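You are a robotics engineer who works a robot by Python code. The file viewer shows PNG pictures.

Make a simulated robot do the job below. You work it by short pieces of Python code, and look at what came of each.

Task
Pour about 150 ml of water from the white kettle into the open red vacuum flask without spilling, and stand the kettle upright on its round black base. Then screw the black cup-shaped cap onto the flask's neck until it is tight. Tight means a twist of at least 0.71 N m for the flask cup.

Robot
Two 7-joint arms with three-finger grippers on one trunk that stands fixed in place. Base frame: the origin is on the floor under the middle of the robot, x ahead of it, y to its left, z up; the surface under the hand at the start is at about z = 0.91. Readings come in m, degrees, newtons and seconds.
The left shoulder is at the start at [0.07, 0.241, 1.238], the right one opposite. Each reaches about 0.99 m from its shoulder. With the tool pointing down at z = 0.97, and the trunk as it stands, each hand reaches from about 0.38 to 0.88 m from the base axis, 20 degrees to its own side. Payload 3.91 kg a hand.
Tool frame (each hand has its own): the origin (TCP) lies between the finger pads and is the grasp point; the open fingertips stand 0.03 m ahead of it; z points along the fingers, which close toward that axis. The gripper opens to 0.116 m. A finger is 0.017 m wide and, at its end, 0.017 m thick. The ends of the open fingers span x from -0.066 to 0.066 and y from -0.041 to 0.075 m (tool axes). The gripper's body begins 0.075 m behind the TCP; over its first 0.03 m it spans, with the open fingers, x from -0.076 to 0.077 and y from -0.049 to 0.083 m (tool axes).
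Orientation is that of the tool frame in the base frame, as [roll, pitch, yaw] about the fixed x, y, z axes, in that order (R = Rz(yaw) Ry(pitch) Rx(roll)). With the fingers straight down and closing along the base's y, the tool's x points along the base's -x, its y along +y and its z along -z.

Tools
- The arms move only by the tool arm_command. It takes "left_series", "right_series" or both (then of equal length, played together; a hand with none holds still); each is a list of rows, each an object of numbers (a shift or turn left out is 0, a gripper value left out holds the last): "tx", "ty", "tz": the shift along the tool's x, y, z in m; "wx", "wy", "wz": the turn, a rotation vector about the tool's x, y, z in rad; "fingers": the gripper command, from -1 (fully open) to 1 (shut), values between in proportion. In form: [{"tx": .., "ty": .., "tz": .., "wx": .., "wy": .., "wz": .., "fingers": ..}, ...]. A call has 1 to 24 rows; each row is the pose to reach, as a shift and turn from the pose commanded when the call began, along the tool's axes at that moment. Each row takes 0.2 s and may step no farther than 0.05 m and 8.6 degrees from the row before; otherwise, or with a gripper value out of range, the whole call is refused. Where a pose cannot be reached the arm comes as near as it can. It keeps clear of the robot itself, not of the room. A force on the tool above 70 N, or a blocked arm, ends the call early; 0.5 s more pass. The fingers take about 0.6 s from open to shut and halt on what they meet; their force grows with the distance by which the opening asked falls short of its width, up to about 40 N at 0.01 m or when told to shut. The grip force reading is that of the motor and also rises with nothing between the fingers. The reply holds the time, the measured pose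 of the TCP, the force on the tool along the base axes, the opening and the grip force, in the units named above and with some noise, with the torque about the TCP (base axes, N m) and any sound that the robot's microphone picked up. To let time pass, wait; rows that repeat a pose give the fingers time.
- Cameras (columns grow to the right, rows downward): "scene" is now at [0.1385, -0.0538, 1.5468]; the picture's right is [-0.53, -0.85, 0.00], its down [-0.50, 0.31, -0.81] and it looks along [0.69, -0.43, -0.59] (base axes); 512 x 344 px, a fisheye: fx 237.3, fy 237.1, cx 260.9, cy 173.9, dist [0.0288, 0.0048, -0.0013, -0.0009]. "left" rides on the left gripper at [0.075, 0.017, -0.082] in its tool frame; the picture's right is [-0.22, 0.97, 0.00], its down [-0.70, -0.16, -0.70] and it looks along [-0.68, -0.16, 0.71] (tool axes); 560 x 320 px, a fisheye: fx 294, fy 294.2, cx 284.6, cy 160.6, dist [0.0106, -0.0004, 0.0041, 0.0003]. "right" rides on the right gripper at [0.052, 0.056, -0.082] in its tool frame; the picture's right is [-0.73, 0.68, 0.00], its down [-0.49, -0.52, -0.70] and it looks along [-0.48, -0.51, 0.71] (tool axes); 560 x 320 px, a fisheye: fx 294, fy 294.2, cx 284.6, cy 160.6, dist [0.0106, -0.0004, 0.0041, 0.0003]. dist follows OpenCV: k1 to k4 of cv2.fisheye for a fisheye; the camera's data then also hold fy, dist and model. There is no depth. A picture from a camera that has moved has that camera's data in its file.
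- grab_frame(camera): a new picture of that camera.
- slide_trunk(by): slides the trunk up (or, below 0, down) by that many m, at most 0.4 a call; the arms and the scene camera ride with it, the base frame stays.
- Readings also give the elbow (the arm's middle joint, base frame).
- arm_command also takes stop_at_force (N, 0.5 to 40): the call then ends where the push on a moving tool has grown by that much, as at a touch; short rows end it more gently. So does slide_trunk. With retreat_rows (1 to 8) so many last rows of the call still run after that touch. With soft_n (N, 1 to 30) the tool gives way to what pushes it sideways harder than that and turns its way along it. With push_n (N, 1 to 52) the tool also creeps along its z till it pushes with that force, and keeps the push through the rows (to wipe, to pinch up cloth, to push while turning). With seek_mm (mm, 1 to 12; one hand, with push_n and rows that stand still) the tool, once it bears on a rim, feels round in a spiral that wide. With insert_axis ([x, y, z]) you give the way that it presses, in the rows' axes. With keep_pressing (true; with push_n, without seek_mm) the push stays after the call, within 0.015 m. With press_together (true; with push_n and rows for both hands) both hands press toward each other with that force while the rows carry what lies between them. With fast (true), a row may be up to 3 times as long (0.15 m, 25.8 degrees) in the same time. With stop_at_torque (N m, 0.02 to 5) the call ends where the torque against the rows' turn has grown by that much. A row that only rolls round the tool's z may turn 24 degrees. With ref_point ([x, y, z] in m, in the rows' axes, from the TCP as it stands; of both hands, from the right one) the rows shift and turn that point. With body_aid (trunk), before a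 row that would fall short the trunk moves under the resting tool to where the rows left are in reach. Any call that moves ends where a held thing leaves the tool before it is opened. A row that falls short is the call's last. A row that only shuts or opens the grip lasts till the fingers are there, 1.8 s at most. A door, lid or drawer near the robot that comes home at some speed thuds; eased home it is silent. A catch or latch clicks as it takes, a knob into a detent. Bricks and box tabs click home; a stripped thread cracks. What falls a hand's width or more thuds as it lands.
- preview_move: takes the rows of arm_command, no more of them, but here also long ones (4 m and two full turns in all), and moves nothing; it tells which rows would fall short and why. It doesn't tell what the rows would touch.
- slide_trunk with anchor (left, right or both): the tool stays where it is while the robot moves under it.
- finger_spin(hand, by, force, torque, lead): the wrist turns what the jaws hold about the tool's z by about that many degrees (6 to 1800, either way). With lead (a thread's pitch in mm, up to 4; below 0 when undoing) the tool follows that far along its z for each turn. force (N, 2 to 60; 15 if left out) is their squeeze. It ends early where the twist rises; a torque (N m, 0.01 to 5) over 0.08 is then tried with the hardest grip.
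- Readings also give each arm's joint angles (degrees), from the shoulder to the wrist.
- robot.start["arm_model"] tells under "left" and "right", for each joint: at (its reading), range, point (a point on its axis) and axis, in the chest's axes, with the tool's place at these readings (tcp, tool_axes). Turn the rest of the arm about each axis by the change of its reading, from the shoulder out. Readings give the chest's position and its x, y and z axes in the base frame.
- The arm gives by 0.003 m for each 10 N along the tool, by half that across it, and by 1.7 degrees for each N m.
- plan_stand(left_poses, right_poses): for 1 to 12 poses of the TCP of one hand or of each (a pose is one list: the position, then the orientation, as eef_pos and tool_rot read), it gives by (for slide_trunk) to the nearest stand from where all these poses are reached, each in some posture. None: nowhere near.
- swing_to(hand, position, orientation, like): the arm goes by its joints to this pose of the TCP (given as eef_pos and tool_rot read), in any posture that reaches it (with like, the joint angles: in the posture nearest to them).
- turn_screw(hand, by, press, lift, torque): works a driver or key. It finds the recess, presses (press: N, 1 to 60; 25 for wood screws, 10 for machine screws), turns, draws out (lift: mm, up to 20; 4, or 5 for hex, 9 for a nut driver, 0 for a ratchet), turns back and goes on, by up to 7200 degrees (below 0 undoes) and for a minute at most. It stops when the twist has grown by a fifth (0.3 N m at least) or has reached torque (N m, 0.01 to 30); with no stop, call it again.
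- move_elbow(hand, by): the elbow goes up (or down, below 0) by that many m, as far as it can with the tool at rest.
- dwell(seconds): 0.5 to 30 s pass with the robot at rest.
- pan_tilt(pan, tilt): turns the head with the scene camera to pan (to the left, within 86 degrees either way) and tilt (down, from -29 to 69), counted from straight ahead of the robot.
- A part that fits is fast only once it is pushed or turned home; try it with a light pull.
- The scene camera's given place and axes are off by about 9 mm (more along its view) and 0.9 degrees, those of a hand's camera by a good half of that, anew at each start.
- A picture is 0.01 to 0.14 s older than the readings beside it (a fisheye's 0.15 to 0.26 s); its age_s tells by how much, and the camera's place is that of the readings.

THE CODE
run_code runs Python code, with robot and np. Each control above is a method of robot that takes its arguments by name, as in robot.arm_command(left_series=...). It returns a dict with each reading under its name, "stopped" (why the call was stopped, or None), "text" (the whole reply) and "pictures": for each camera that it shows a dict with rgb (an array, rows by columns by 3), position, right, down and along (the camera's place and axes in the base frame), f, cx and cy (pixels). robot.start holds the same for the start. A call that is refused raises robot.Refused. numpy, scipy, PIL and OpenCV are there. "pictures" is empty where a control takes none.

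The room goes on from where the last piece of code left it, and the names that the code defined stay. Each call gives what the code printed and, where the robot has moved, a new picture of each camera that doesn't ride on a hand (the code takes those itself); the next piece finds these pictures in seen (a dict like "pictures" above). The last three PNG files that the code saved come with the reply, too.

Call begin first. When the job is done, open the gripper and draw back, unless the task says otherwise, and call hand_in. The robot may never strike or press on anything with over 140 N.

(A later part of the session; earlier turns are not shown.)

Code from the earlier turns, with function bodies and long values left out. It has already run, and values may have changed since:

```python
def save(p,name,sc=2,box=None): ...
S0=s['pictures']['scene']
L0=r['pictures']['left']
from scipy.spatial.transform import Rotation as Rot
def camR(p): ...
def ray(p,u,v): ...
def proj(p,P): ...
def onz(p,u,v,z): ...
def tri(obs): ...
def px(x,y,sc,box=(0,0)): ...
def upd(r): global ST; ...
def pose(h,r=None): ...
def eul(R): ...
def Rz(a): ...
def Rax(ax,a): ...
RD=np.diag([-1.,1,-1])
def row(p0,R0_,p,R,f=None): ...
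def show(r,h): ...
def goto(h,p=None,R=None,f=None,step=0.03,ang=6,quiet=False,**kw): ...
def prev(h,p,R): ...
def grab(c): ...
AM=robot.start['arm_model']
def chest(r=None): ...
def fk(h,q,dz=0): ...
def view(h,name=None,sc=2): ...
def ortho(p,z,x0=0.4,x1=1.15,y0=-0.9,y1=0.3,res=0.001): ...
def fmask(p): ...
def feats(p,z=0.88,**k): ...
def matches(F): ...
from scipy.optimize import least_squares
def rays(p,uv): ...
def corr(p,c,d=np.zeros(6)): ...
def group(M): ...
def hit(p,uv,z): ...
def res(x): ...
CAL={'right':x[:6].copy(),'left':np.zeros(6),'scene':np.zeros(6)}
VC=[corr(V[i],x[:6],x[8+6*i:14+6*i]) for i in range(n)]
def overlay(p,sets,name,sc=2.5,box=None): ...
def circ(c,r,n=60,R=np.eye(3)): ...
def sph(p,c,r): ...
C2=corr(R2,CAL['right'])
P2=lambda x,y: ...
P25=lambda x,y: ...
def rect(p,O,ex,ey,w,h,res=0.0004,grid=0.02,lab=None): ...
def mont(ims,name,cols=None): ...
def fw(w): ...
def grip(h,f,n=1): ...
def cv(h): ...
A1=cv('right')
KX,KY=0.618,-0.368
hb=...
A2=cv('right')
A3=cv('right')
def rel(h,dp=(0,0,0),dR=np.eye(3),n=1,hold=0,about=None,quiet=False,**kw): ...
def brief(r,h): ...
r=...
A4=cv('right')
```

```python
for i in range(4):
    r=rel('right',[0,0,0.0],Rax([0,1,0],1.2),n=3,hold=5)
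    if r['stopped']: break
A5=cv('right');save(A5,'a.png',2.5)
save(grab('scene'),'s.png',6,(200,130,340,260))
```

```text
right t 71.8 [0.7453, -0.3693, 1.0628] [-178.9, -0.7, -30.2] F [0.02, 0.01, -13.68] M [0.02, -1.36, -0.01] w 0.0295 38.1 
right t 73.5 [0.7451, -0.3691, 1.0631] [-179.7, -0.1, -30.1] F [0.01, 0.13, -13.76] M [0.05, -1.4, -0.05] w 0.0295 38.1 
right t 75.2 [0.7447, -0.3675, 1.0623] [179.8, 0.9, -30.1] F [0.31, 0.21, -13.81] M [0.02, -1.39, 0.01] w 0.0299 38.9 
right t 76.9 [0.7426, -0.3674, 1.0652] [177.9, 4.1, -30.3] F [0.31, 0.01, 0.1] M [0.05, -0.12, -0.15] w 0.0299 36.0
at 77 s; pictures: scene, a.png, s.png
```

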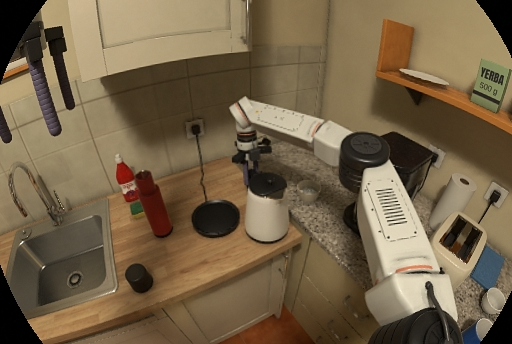

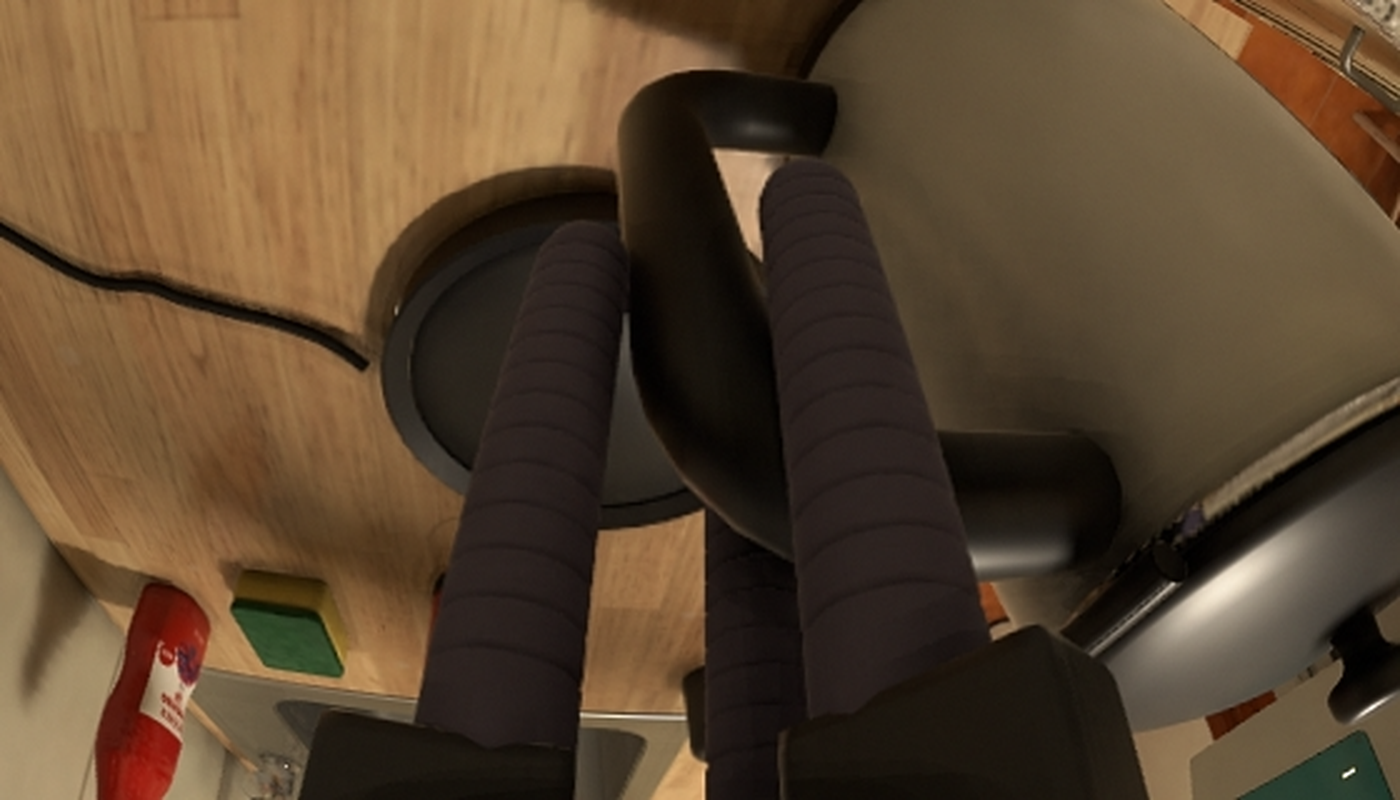

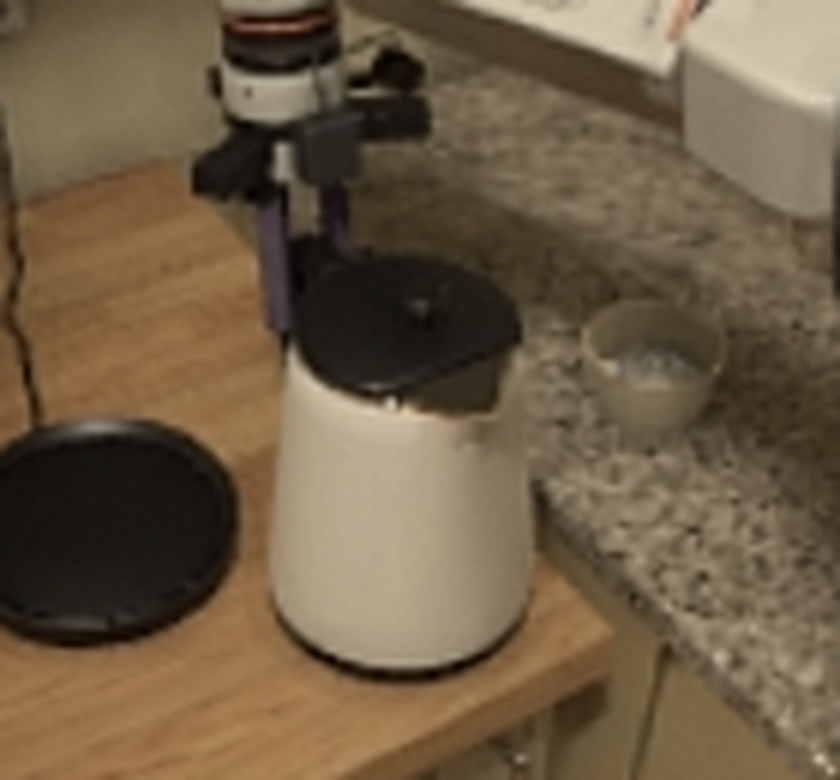

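```python
grip('right',fw(0.05))
goto('right',[0.7425,-0.368,1.05],Rz(150)@RD,stop_at_force=4,step=0.004,ang=1.5)
A6=cv('right');overlay(A6,[hb,circ([KX,KY,1.10],0.061),circ([KX,KY,0.912],0.078)],'a.png')
def avg(c,n=6):
    ps=[grab(c) for _ in range(n)];p=dict(ps[-1]);p['rgb']=np.mean([q['rgb'] for q in ps],0).round().astype(np.uint8);p['cam']=c
    for k in('position','right','down','along'): p[k]=np.mean([q[k] for q in ps],0)
    return p
S1=avg('scene');print(S1['position'],S0['position'])
S0['cam']='scene';L0['cam']='left'
mont([rect(p,[1.15,0.3,0.906],[0,-1,0],[-1,0,0],1.1,0.75,0.0014,0.05) for p in (S1,L0,VC[8],VC[7])],'b.png',2)
```

```text
right t 78.2 pos [0.7432, -0.3678, 1.0665] rot [177.9, 4.3, -30.4] F [-0.3, 0.0, 0.2] M [0.01, 0.01, 0.02] w 0.0499 0.5 q [102.5, 38.6, 74.0, 56.5, 66.6, 113.7, 9.2] elb [0.3711, -0.4464, 1.2945]  
  >> right joints allow a turn about the tool's z of: [170.0, -180.0]
right t 79.9 pos [0.743, -0.3687, 1.0487] rot [180.0, 0.0, -30.0] F [0.5, 0.2, -1.5] M [-0.03, 0.02, 0.02] w 0.0499 0.0 q [100.8, 42.4, 76.5, 63.2, 65.7, 106.7, 15.7] elb [0.3608, -0.4662, 1.2862]  
  >> right joints allow a turn about the tool's z of: [160.0, -190.0]
[ 0.1394 -0.0542  1.547 ] [ 0.1385 -0.0538  1.5468]
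at 80 s; pictures: scene, a.png, b.png
```

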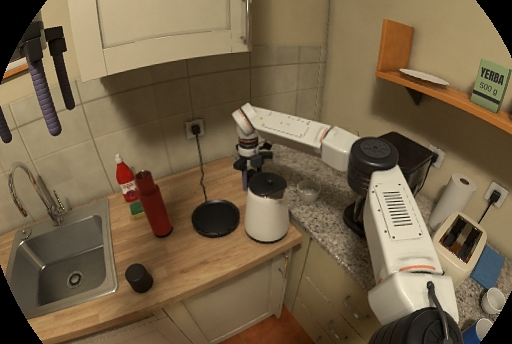

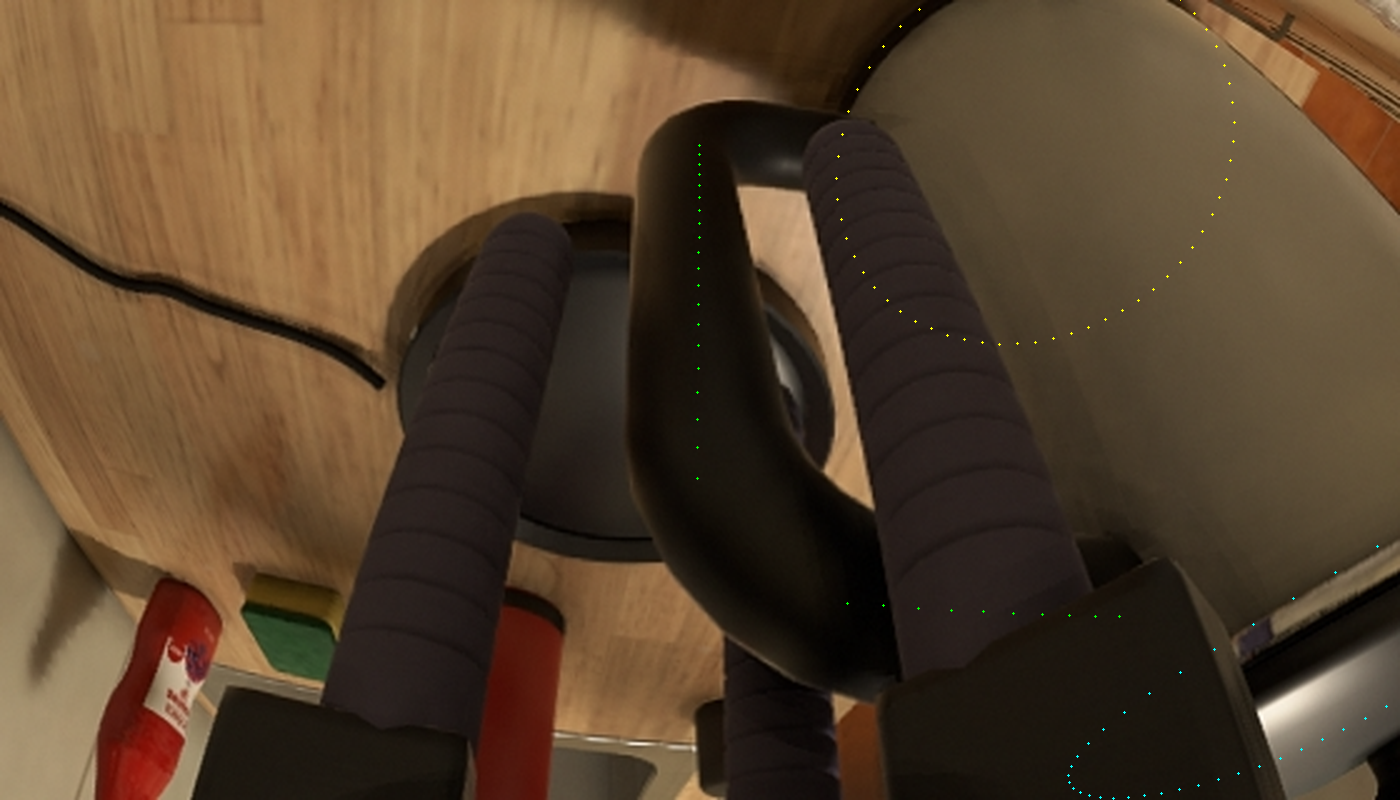

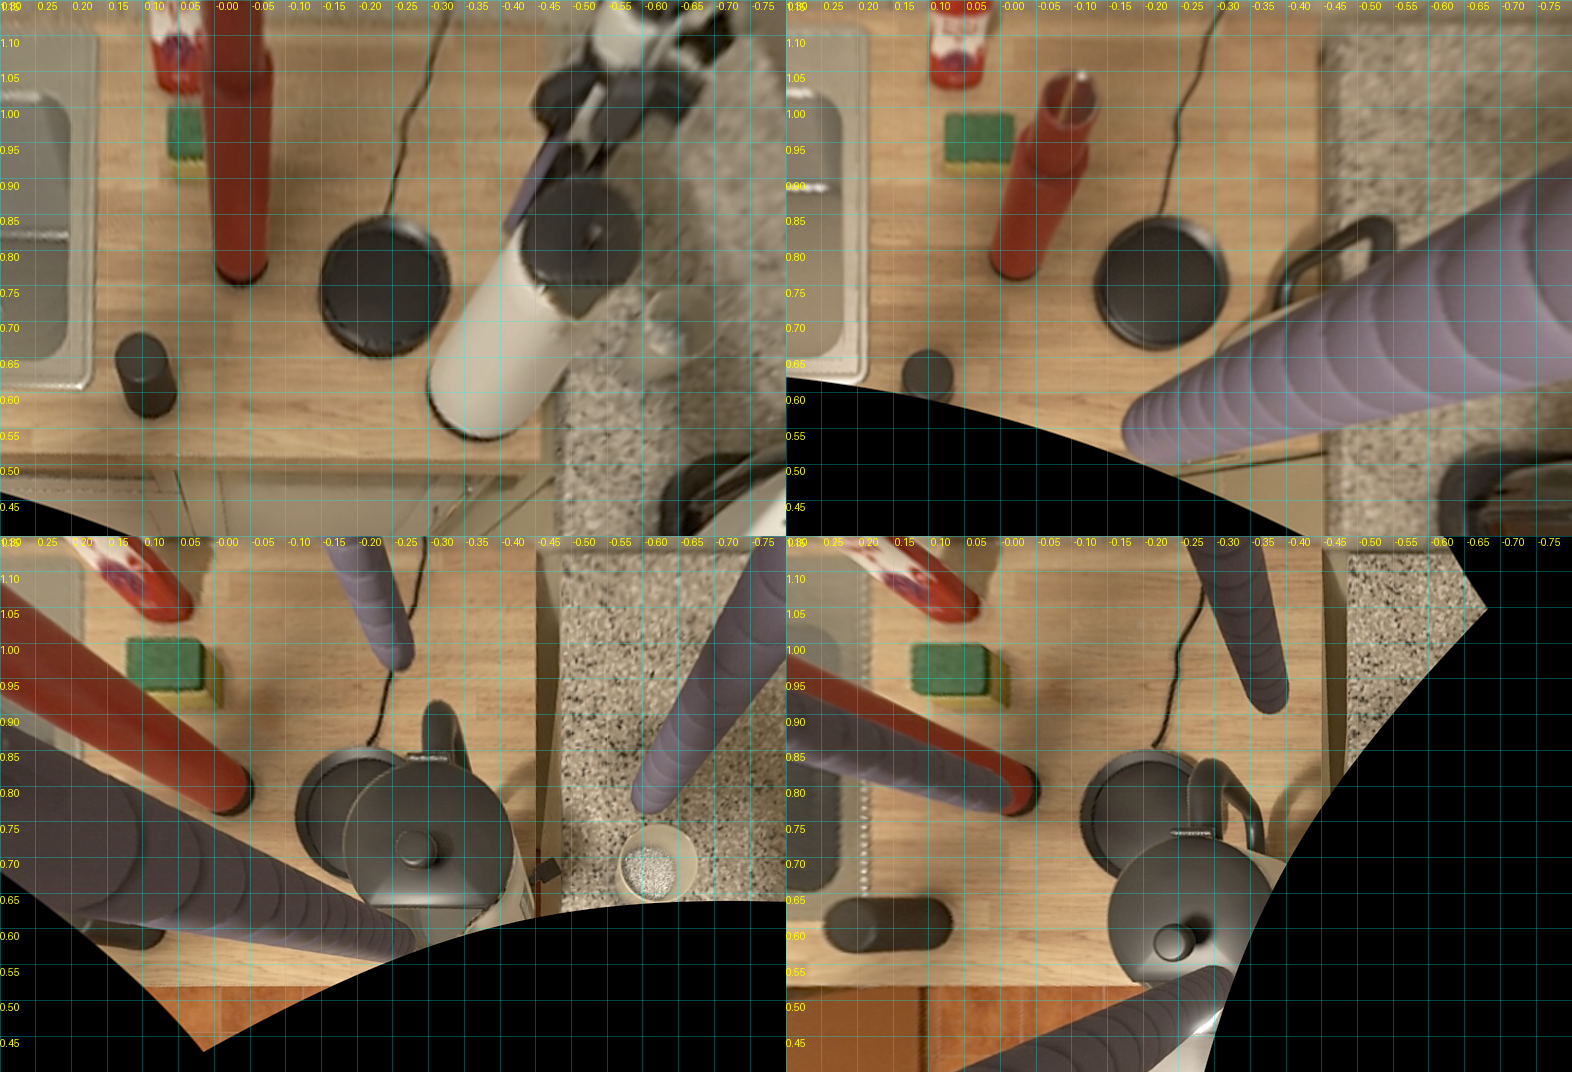

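```python
def tips(tp,tR,w=0.116,z=0.023): 
    r=w/2+0.0085; return [tp+tR@[r*np.cos(a),r*np.sin(a),z] for a in np.radians([90,210,330])]
P3=lambda x,y:px(x,y,3)
tr=tips(*pose('right',robot.start));tl=tips(*pose('left',robot.start))
print(proj(S0,tr)*3,proj(S0,tl)*3)
plug,e=tri([(VC[1],*P2(492,590)),(VC[2],*P2(33,428)),(VC[8],*P2(568,613)),(VC[0],*P25(1112,680))]);print(plug,e)
soap,e=tri([(VC[1],*P2(884,589)),(VC[8],*P2(884,605)),(L0,*P2(644,412))]);print(soap,e)
pts=[(tr[0],P3(772,336)),(tr[1],P3(833,298)),(tr[2],P3(915,336)),
 ([0.6049,-0.3682,1.1281],px(502,216,7,(200,150))),([0.6072,0.1135,0.9567],P3(408,817)),(plug,P3(587,387)),([0.52,-0.448,0.906],px(715,597,7,(200,150))),
 (onz(VC[8],*P2(444,448),0.906),px(188,47,7,(200,150))),(soap,P3(352,467))]
for t in tl:
    uv=proj(S0,t)[0]; c=min([P3(167,391),P3(210,316),P3(20,414)],key=lambda a:np.linalg.norm(np.array(a)-uv)); pts.append((t,c))
def rs(c):
    q=corr(S0,c); return np.r_[np.concatenate([proj(q,P)[0]-uv for P,uv in pts])/0.6,c[:3]/0.012,c[3:]/0.007]
s_=least_squares(rs,np.zeros(6),x_scale=0.001,loss='soft_l1');print(np.degrees(s_.x[:3]),s_.x[3:],(s_.fun[:-6]*0.6).reshape(-1,2))
CAL['scene']=s_.x
def sc(n=4): return corr(avg('scene',n),CAL['scene'])
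goto('right',[0.7425,-0.368,1.05],Rz(150)@RD)
grip('right',fw(0.03));grip('right',1)
S=sc();overlay(S,[circ([KX+.003,KY,1.10],0.061),circ([KX+.003,KY,0.908],0.076),circ([0.757,-0.215,0.92],0.095)],'s.png',6,(180,130,340,260));
```

```text
[[751.8701 323.7381]
 [813.9123 287.0375]
 [894.3999 323.5073]] [[  3.5944 400.3673]
 [191.236  303.2637]
 [144.6027 371.5449]]
[ 1.124  -0.2976  1.1058] [[-0.4, 1.6], [1.7, -1.1], [-0.7, 0.7], [0.2, -1.1]]
[1.0469 0.0607 1.1258] [[-0.1, -1.2], [0.5, -0.3], [-0.2, 1.2]]
[-0.3859 -0.6231 -0.6491] [-0.0075 -0.0122 -0.0017] [[-0.0009 -0.386 ]
 [ 0.0613 -0.4546]
 [-0.1931  0.0609]
 [ 0.1039 -0.348 ]
 [-3.1522  3.4968]
 [-0.3027  0.3193]
 [-0.2276  0.5185]
 [ 0.3832 -0.5983]
 [ 0.2314  0.1618]
 [ 0.5307  0.1899]
 [ 0.1859 -0.2378]
 [-0.1272  0.0463]]
right t 81.0 pos [0.7425, -0.3679, 1.0508] rot [180.0, 0.0, -30.0] F [0.0, -0.6, 0.4] M [-0.01, -0.01, 0.01] w 0.0499 0.1 q [100.9, 42.4, 76.4, 63.3, 65.7, 106.8, 15.8] elb [0.3624, -0.4674, 1.2857]  
  >> right joints allow a turn about the tool's z of: [160.0, -190.0]
right t 81.8 pos [0.7422, -0.3679, 1.0506] rot [180.0, 0.0, -30.0] F [0.3, -0.6, 1.2] M [0.04, 0.01, 0.0] w 0.03 2.4 q [100.8, 42.4, 76.4, 63.3, 65.7, 106.9, 15.7] elb [0.3624, -0.4674, 1.2857]  
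  >> right joints allow a turn about the tool's z of: [160.0, -190.0]
right t 82.6 pos [0.7422, -0.368, 1.0506] rot [179.9, 0.0, -29.9] F [-0.1, 1.0, 0.1] M [0.13, 0.0, 0.01] w 0.0293 36.4 q [100.8, 42.6, 76.5, 63.6, 65.7, 106.6, 16.0] elb [0.3594, -0.4674, 1.2871]  
  >> right joints allow a turn about the tool's z of: [160.0, -190.0]
at 83 s; pictures: scene, s.png
```

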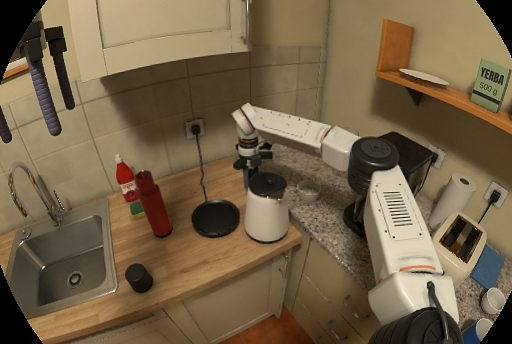

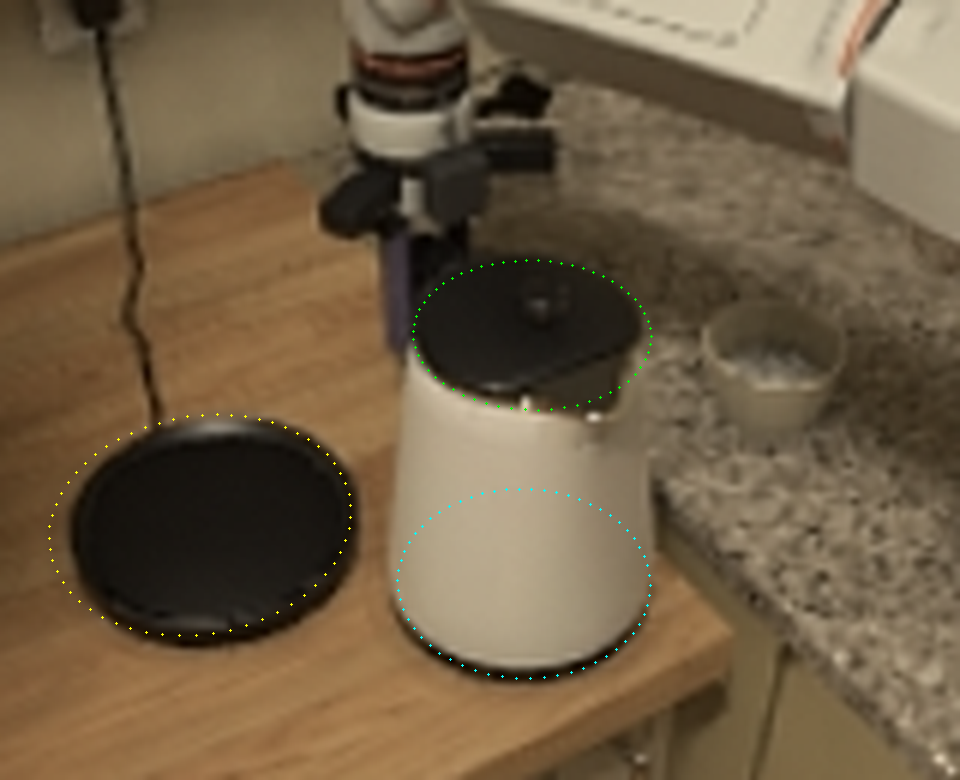

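```python
KC=np.array([0.620,-0.367,1.0])
r=rel('right',[0,0,0],Rz(-25),n=14,about=KC,hold=2)
S=sc();overlay(S,[circ([KC[0],KC[1],1.10],0.061),circ([KC[0],KC[1],0.908],0.076)],'s.png',6,(180,130,340,260));
save(cv('right'),'a.png')
```

```text
right t 85.9 [0.7305, -0.4191, 1.0494] [-180.0, -0.1, -54.6] F [0.11, 0.34, -0.07] M [-0.05, -0.13, 0.14] w 0.0293 36.7
at 86 s; pictures: scene, s.png, a.png
```

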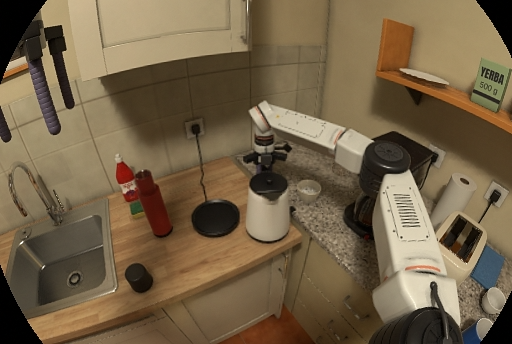

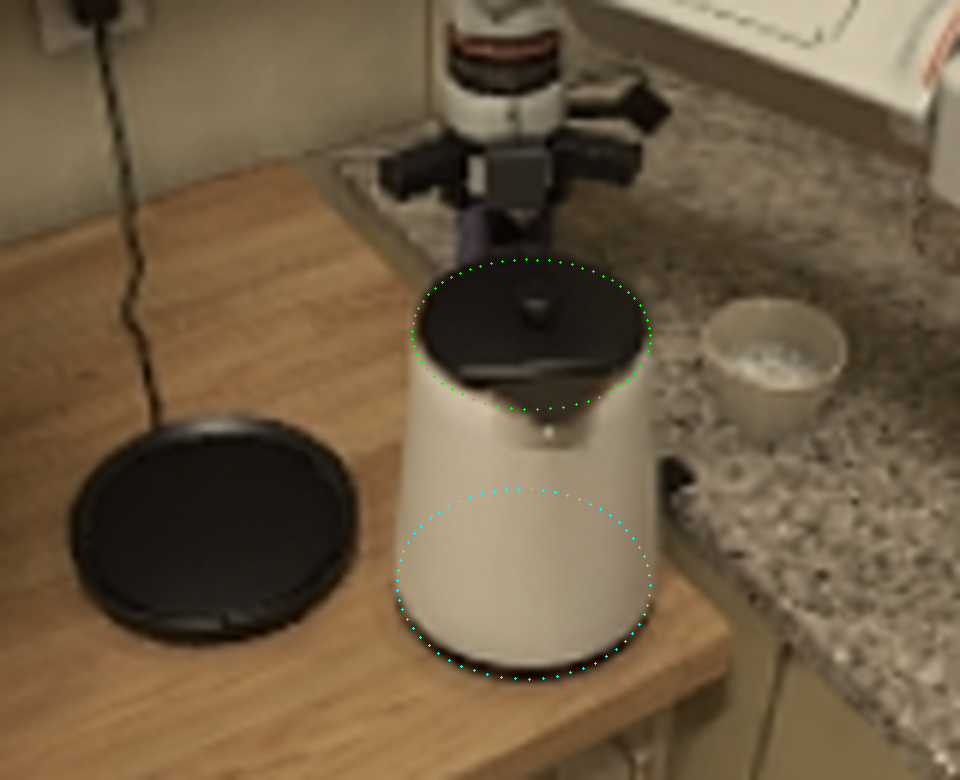

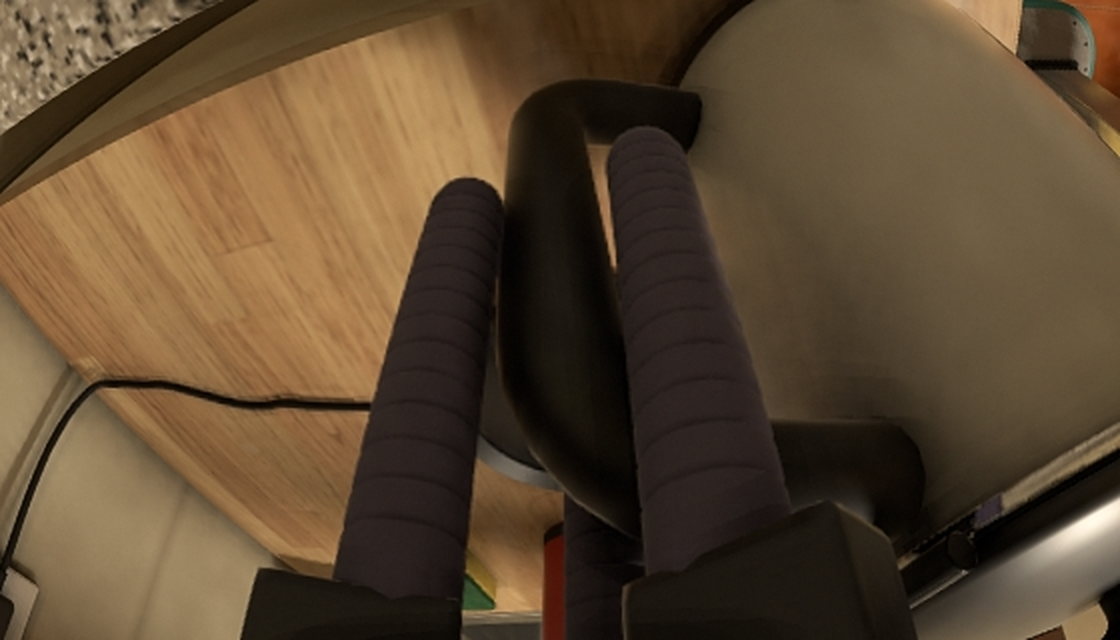

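```python
ims=[]
for k in range(2):
    r=rel('right',[0,0.004,0],Rz(-27),n=14,about=KC,hold=2);KC=KC+[0,0.004,0]
    S=sc();ims.append(overlay(S,[circ([KC[0],KC[1],1.10],0.061),circ([KC[0],KC[1],0.908],0.076)],None,5,(200,130,340,260)))
    if r['stopped']: break
mont(ims,'s.png');show(r,'right')
def ik(h,p,R,q0,dz=0,wq=0.02,qref=None):
    rg=np.array(AM[h]['range'],float);q0=np.clip(np.array(q0,float),rg[:,0]+.5,rg[:,1]-.5);qr=q0 if qref is None else np.array(qref)
    def f(q):
        P,Q,_,_=fk(h,q,dz); return np.r_[(P-p)*1000,np.degrees(Rot.from_matrix(Q@R.T).as_rotvec())*3,(q-qr)*wq]
    s=least_squares(f,q0,bounds=(rg[:,0],rg[:,1]),max_nfev=60); return s.x,np.linalg.norm(s.fun[:6])
def side(psi):
    z=np.array([np.cos(np.radians(psi)),np.sin(np.radians(psi)),0]);x=np.array([0,0,1.]);return np.c_[x,np.cross(z,x),z]
def allik(h,p,R,n=25,dz=0):
    rg=np.array(AM[h]['range']);rs_=np.random.RandomState(1);out=[]
    for i in range(n):
        q,e=ik(h,np.array(p),R,rs_.uniform(rg[:,0],rg[:,1]),dz)
        if e<2: out.append(q)
    for q in sorted(out,key=lambda q:fk(h,q,dz)[2][3][2]): print(q.round(0),fk(h,q,dz)[2][3].round(2))
allik('right',[0.588-0.097,-0.477+0.026,1.035],side(-15),14)
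```

```text
right t 89.7 [0.6942, -0.4606, 1.0509] [-179.9, -0.2, -81.6] F [0.02, -0.33, -2.1] M [-0.01, -0.1, -0.01] w 0.0293 36.4 
right t 93.8 [0.6436, -0.4786, 1.0511] [-179.9, -0.2, -108.5] F [-0.63, -0.59, -0.12] M [-0.04, -0.08, 0.21] w 0.0293 36.2 
right t 93.8 pos [0.6436, -0.4786, 1.0511] rot [-179.9, -0.2, -108.5] F [-1.7, -0.2, -0.7] M [-0.04, -0.08, 0.21] w 0.0293 36.2 q [100.5, 64.5, 81.5, 82.3, 57.5, 111.5, 89.7] elb [0.2559, -0.5581, 1.2663]  
  >> right joints allow a turn about the tool's z of: [90.0, -260.0]
[  -9.  -23. -139.  140. -121.  -50.  144.] [ 0.04 -0.12  0.89]
[120. 120.  27. 140. 147. -56. -61.] [-0.06 -0.57  1.13]
[113. 114.  31. 140. 148. -61. -54.] [-0.04 -0.59  1.16]
[ 65. 102.  72. 140. 154. -77. -35.] [ 0.03 -0.61  1.25]
[ 53. 101.  83. 140. 155. -79. -32.] [ 0.04 -0.61  1.26]
[ 100.  -23.  -41.  140. -110. -132.  102.] [ 0.42 -0.12  1.27]
[147.  57. -25. 140. -73. 109. 114.] [ 0.2  -0.56  1.38]
[121.   9. -26. 140. -62. 141. 141.] [ 0.4  -0.32  1.4 ]
[ 124.   16.  -25.  140. -139. -139.   61.] [ 0.38 -0.36  1.41]
at 94 s; pictures: scene, s.png
```

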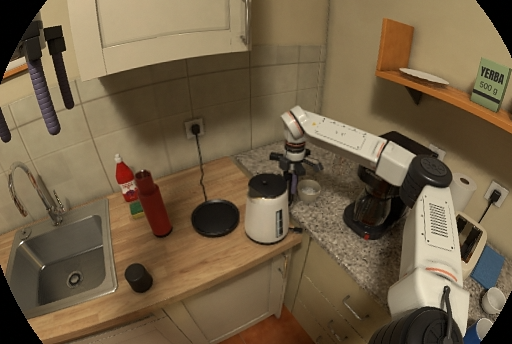

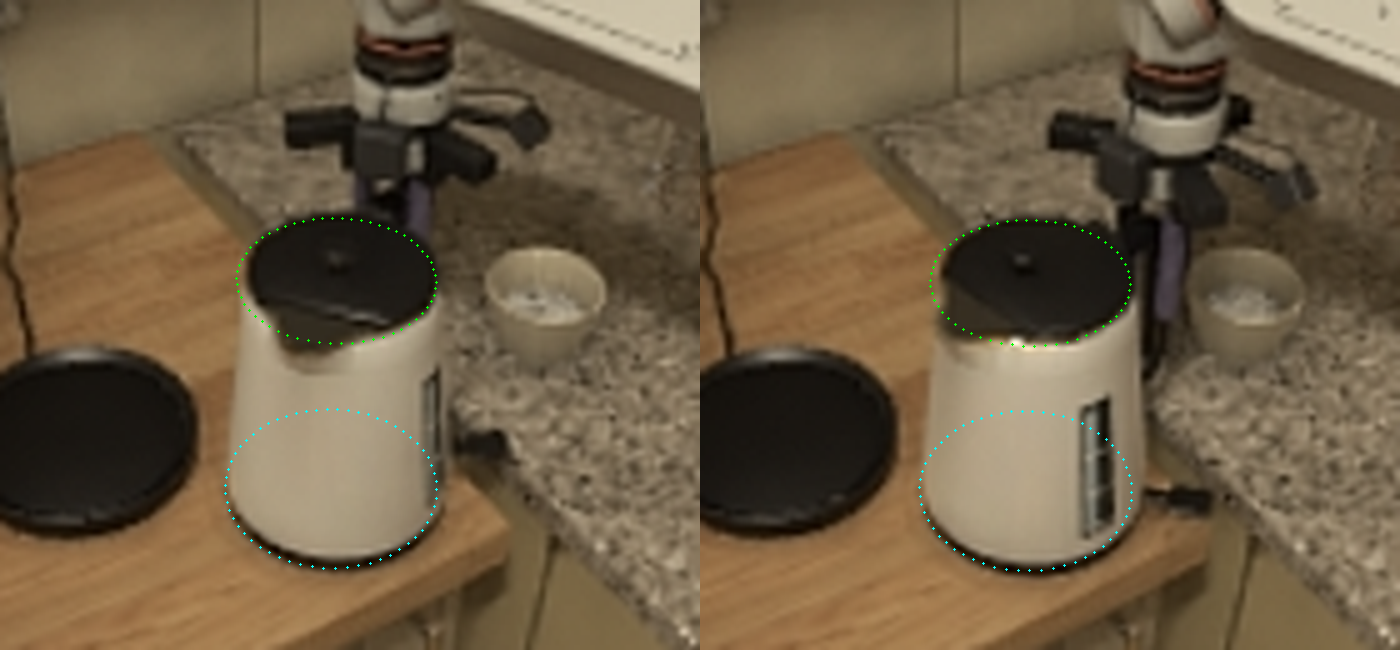

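```python
r=rel('right',[0.003,0.004,0],Rz(-13),n=8,about=KC,hold=2);KC=KC+[0.003,0.004,0]
grip('right',fw(0.056))
A7=cv('right')
p,R=pose('right');goto('right',p+[0,0,0.15],R,step=0.015)
A8=cv('right');save(A8,'a.png')
print('pre');allik('right',[0.54,-0.485,1.035],side(0),20)
print('pour');Rp=Rax([1,0,0],-65)@side(0);allik('right',[0.795,-0.17,1.33],Rp,14)
```

```text
right t 95.9 [0.6192, -0.4756, 1.0509] [-179.8, -0.4, -121.4] F [-2.05, -0.79, -0.62] M [-0.02, -0.1, 0.25] w 0.0293 36.2 
right t 97.5 pos [0.6187, -0.4757, 1.0512] rot [-179.9, -0.4, -121.9] F [-0.8, -0.8, 0.3] M [-0.02, 0.0, 0.03] w 0.0564 0.1 q [100.4, 68.1, 82.3, 87.7, 56.4, 112.7, 104.4] elb [0.2352, -0.5721, 1.262]  
  >> right joints allow a turn about the tool's z of: [70.0, -280.0]
right t 100.4 pos [0.6188, -0.4783, 1.2009] rot [-179.9, -0.3, -121.7] F [-0.4, 0.6, 1.0] M [-0.01, 0.0, -0.02] w 0.0564 0.0 q [116.2, 63.2, 80.3, 80.5, 49.5, 133.7, 89.9] elb [0.2487, -0.5565, 1.3208]  
  >> right joints allow a turn about the tool's z of: [100.0, -270.0]
pre
[  -4.   -5. -135.  126.   46.   62.  -68.] [ 0.07 -0.23  0.87]
[ 144.  143.   29.  126. -146.  -11. -162.] [-0.07 -0.48  0.99]
[131. 126.  31. 126. 133. -17. -66.] [-0.07 -0.55  1.09]
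[ -56.   60. -147.  126.  -65.   23.  116.] [-0.06 -0.57  1.12]
[ -56.   60. -147.  126.  -65.   23.  116.] [-0.06 -0.57  1.12]
[ -56.   60. -147.  126.  126.  -23.  -52.] [-0.06 -0.57  1.12]
[  78.  -23.  -66.  126.  -32.  139. -160.] [ 0.41 -0.12  1.15]
[  78.  -23.  -66.  126. -105. -139.  127.] [ 0.41 -0.12  1.15]
[ -66.   66. -142.  126.  -72.   31.  123.] [-0.04 -0.59  1.16]
[ -66.   66. -142.  126.  -72.   31.  123.] [-0.04 -0.59  1.16]
[107. 111.  43. 126. 124. -35. -36.] [-0.03 -0.6   1.19]
[ 69. 104.  74. 126. 128. -48. -24.] [ 0.01 -0.61  1.25]
[ 51. 103.  90. 126. 129. -53. -20.] [ 0.03 -0.61  1.27]
[ 47. 103.  93. 126. 130. -53. -19.] [ 0.03 -0.61  1.28]
[109.   0. -42. 126. -71. 145. 157.] [ 0.43 -0.26  1.34]
[ 122.   17.  -34.  126. -164. -130.   62.] [ 0.38 -0.37  1.4 ]
[143.  46. -29. 126. -81.  98. 141.] [ 0.24 -0.52  1.42]
pour
[  74.   41.  122.  105. -153.  -74. -162.] [ 0.36 -0.46  1.18]
[ 80.  43. 115. 105. -12.  73. -17.] [ 0.36 -0.47  1.2 ]
[ -66.  135. -107.  105. -148.  -67. -132.] [ 0.33 -0.48  1.35]
[ -55.  139. -121.  105.   -2.   65.   22.] [ 0.32 -0.46  1.4 ]
[133.  37.  49. 105.  -1.  62.  31.] [ 0.31 -0.44  1.44]
[135.  36.  46. 105.  -0.  62.  33.] [ 0.31 -0.44  1.45]
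[136.  35.  45. 105.  -0.  61.  35.] [ 0.31 -0.43  1.45]
[ -43.  147. -138.  105. -147.  -61. -110.] [ 0.3  -0.43  1.46]
[ -42.  147. -138.  105.    0.   60.   38.] [ 0.3  -0.43  1.46]
at 101 s; pictures: scene, a.png
```

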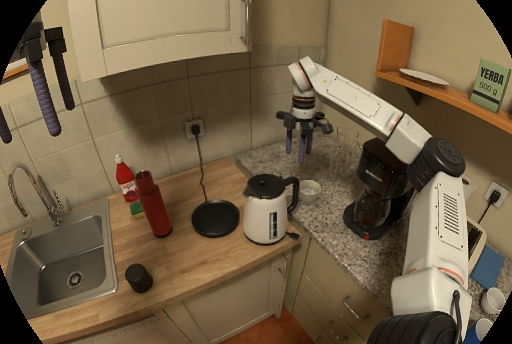

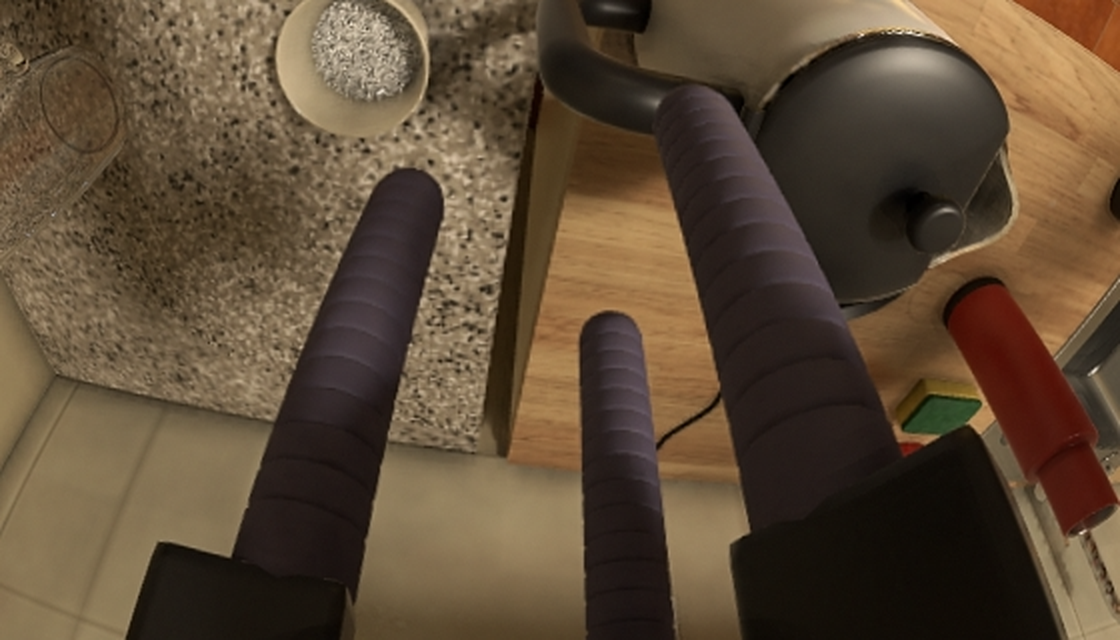

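```python
goto('right',[0.62,-0.24,1.22],Rz(58)@RD,f=-1,quiet=True);B1=cv('right')
goto('right',[0.68,-0.12,1.25],Rz(75)@RD,quiet=True);B2=cv('right')
goto('right',[0.74,-0.16,1.22],Rz(135)@RD,quiet=True);B3=cv('right')
r=goto('right',[0.62,-0.08,1.16],Rz(125)@RD);B4=cv('right')
im=lambda p,s=1.5:overlay(p,[],None,s)
mont([im(B1),im(B2),im(B3),im(B4)],'a.png',2)
```

```text
right t 110.9 pos [0.6176, -0.078, 1.1596] rot [-179.9, 0.1, -54.8] F [0.6, 0.3, -0.2] M [0.04, -0.01, -0.02] w 0.1154 0.1 q [105.5, 30.1, 90.1, 89.6, 61.9, 120.7, 73.9] elb [0.3936, -0.3973, 1.3264]  
  >> right joints allow a turn about the tool's z of: [130.0, -250.0]
at 111 s; pictures: scene, a.png
```

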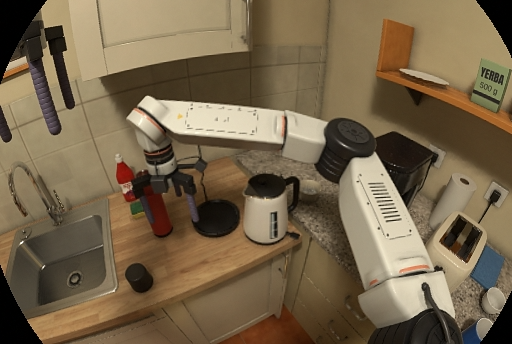

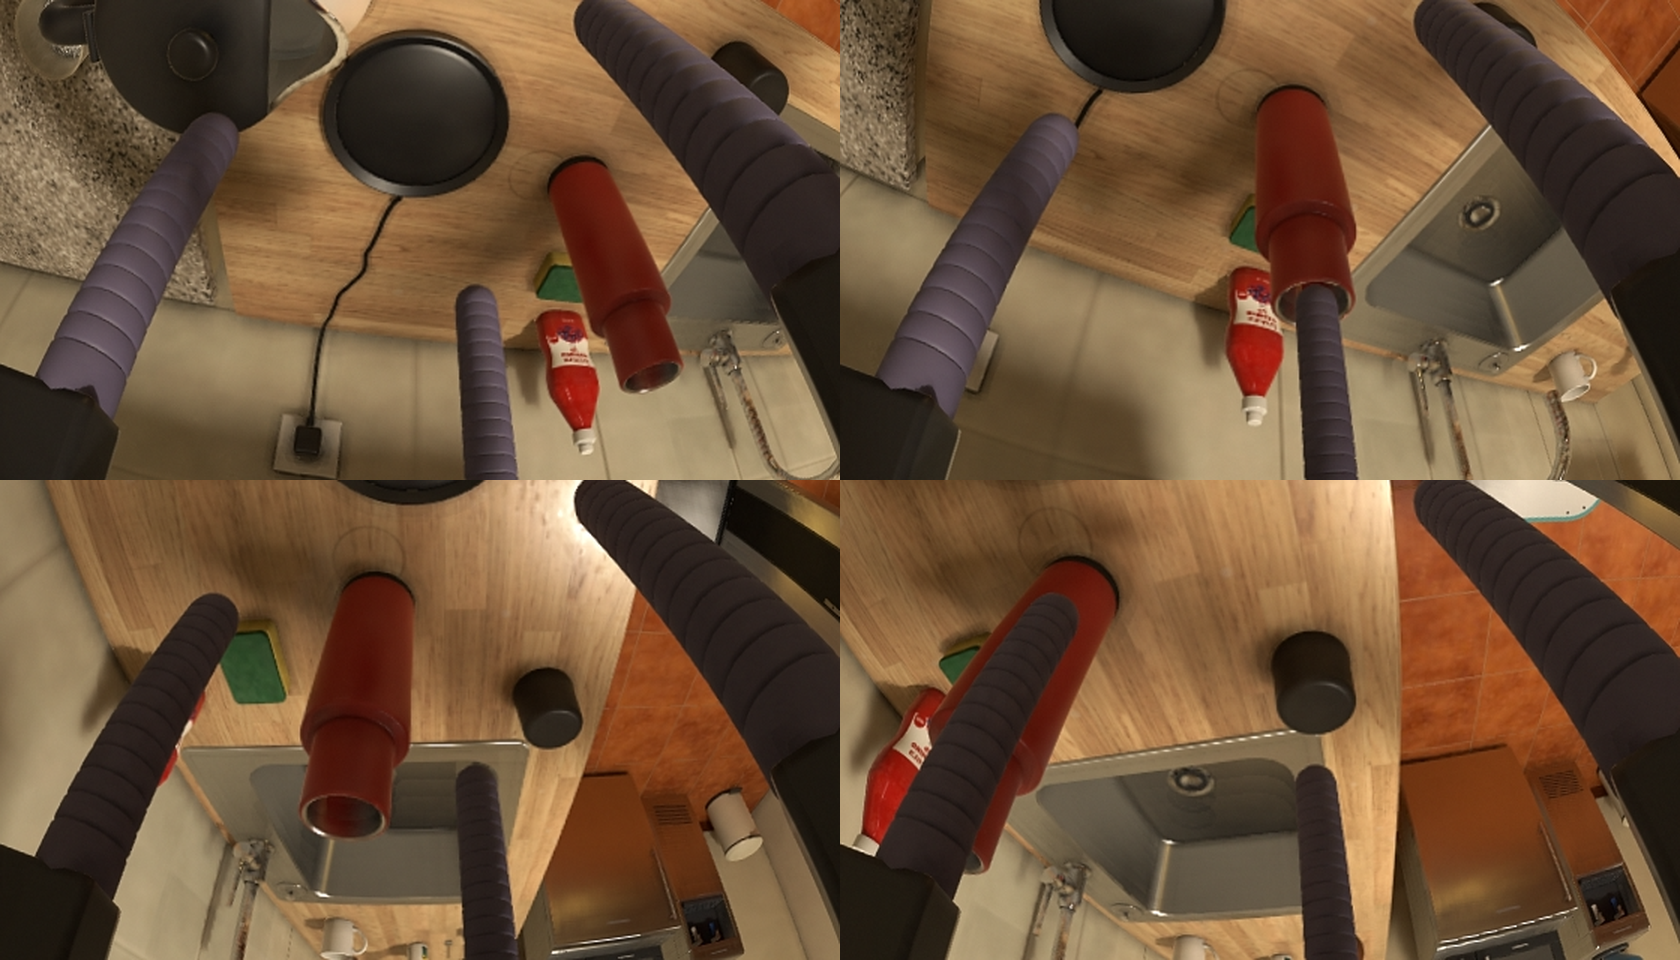

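```python
def Q(k,x,y): return px(x-840*(k%2),y-480*(k//2),1.5)
def fitc(obs,x0,fix={}):
    def f(x):
        o=[]
        for p,uv in obs:
            X=hit(p,np.array(uv),x[2]); D=np.linalg.norm(X-p['position'],axis=1)
            o.append((np.hypot(X[:,0]-x[0],X[:,1]-x[1])-x[3])/D*294)
        return np.r_[np.concatenate(o),[(x[k]-v)*1e5 for k,v in fix.items()]]
    s=least_squares(f,x0,x_scale=0.001,loss='soft_l1');return s.x,np.round(np.sqrt(np.mean(s.fun**2)),2)
print('mouth',tri([(B1,*Q(0,652,377)),(B3,*Q(2,345,815)),(B2,*Q(1,1316,303))]))
print('cap',tri([(B3,*Q(2,553,728)),(B4,*Q(3,1316,706)),(corr(S0,CAL['scene']),*P3(408,817))]))
def edges(p,c,r,ang,w=3,sign=1,chan=None):
    from scipy.ndimage import map_coordinates as mc, gaussian_filter as gf
    g=p['rgb'].astype(float); g=g.mean(2) if chan is None else g@np.array(chan,float); g=gf(g,0.6); out=[]
    m=fmask(p) if p.get('cam') in('left','right') else np.ones(g.shape)
    for a in np.radians(ang):
        e=np.array([np.cos(a),np.sin(a),0]);t=np.array([-np.sin(a),np.cos(a),0]);P=np.array(c)+r*e
        u,ut,ue=proj(p,[P,P+t*1e-4,P+e*1e-4]);T=(ut-u)/np.linalg.norm(ut-u);N=np.array([-T[1],T[0]]);N*=np.sign(N@(ue-u))
        if not(5<u[0]<g.shape[1]-5 and 5<u[1]<g.shape[0]-5) or not m[int(u[1]),int(u[0])]: continue
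        s=np.arange(-w,w+.01,0.1);L=u+s[:,None]*N;v=mc(g,[L[:,1],L[:,0]],order=3,mode='nearest');d=np.gradient(v)*sign if sign else abs(np.gradient(v))
        k=np.argmax(d)
        if 0<k<len(s)-1: out.append(L[k])
    return out
def away(p,c,half=70,n=15):
    d=np.array(c)-p['position'];return np.degrees(np.arctan2(d[1],d[0]))+np.linspace(-half,half,n)
bx=np.array([0.755,-0.222,0.92,0.092])
for it,w in enumerate((6,3,2)):
    ob=[(p,edges(p,bx[:3],bx[3],away(p,bx[:3],80,25),w)) for p in (B1,B2,VC[0],VC[1],VC[2],VC[7],C2,A1)];ob=[o for o in ob if len(o[1])]
    bx,e=fitc(ob,bx);print('base outer top',bx,e)
mx=np.array([0.795,-0.021,1.152,0.025])
mont([overlay(B1,[circ(bx[:3],bx[3])],None,4,(200,10,360,150)),overlay(B3,[circ(mx[:3],mx[3])],None,6,(180,140,290,250)),overlay(B1,[circ(mx[:3],mx[3])],None,6,(370,170,480,280)),overlay(B4,[],None,6,(270,90,370,190))],'a.png',2)
```

```text
mouth (array([ 0.7929, -0.0213,  1.1585]), [[0.5, -0.7], [-0.7, 1.8], [-1.2, -1.0]])
cap (array([0.6082, 0.0999, 0.9685]), [[0.5, -0.6], [-0.1, -0.7], [-0.6, -0.3]])
base outer top [ 0.7493 -0.2205  0.9271  0.0908] 1.26
base outer top [ 0.7492 -0.2205  0.9272  0.0907] 0.75
base outer top [ 0.749  -0.2205  0.9275  0.0905] 0.51
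at 111 s; pictures: a.png
```

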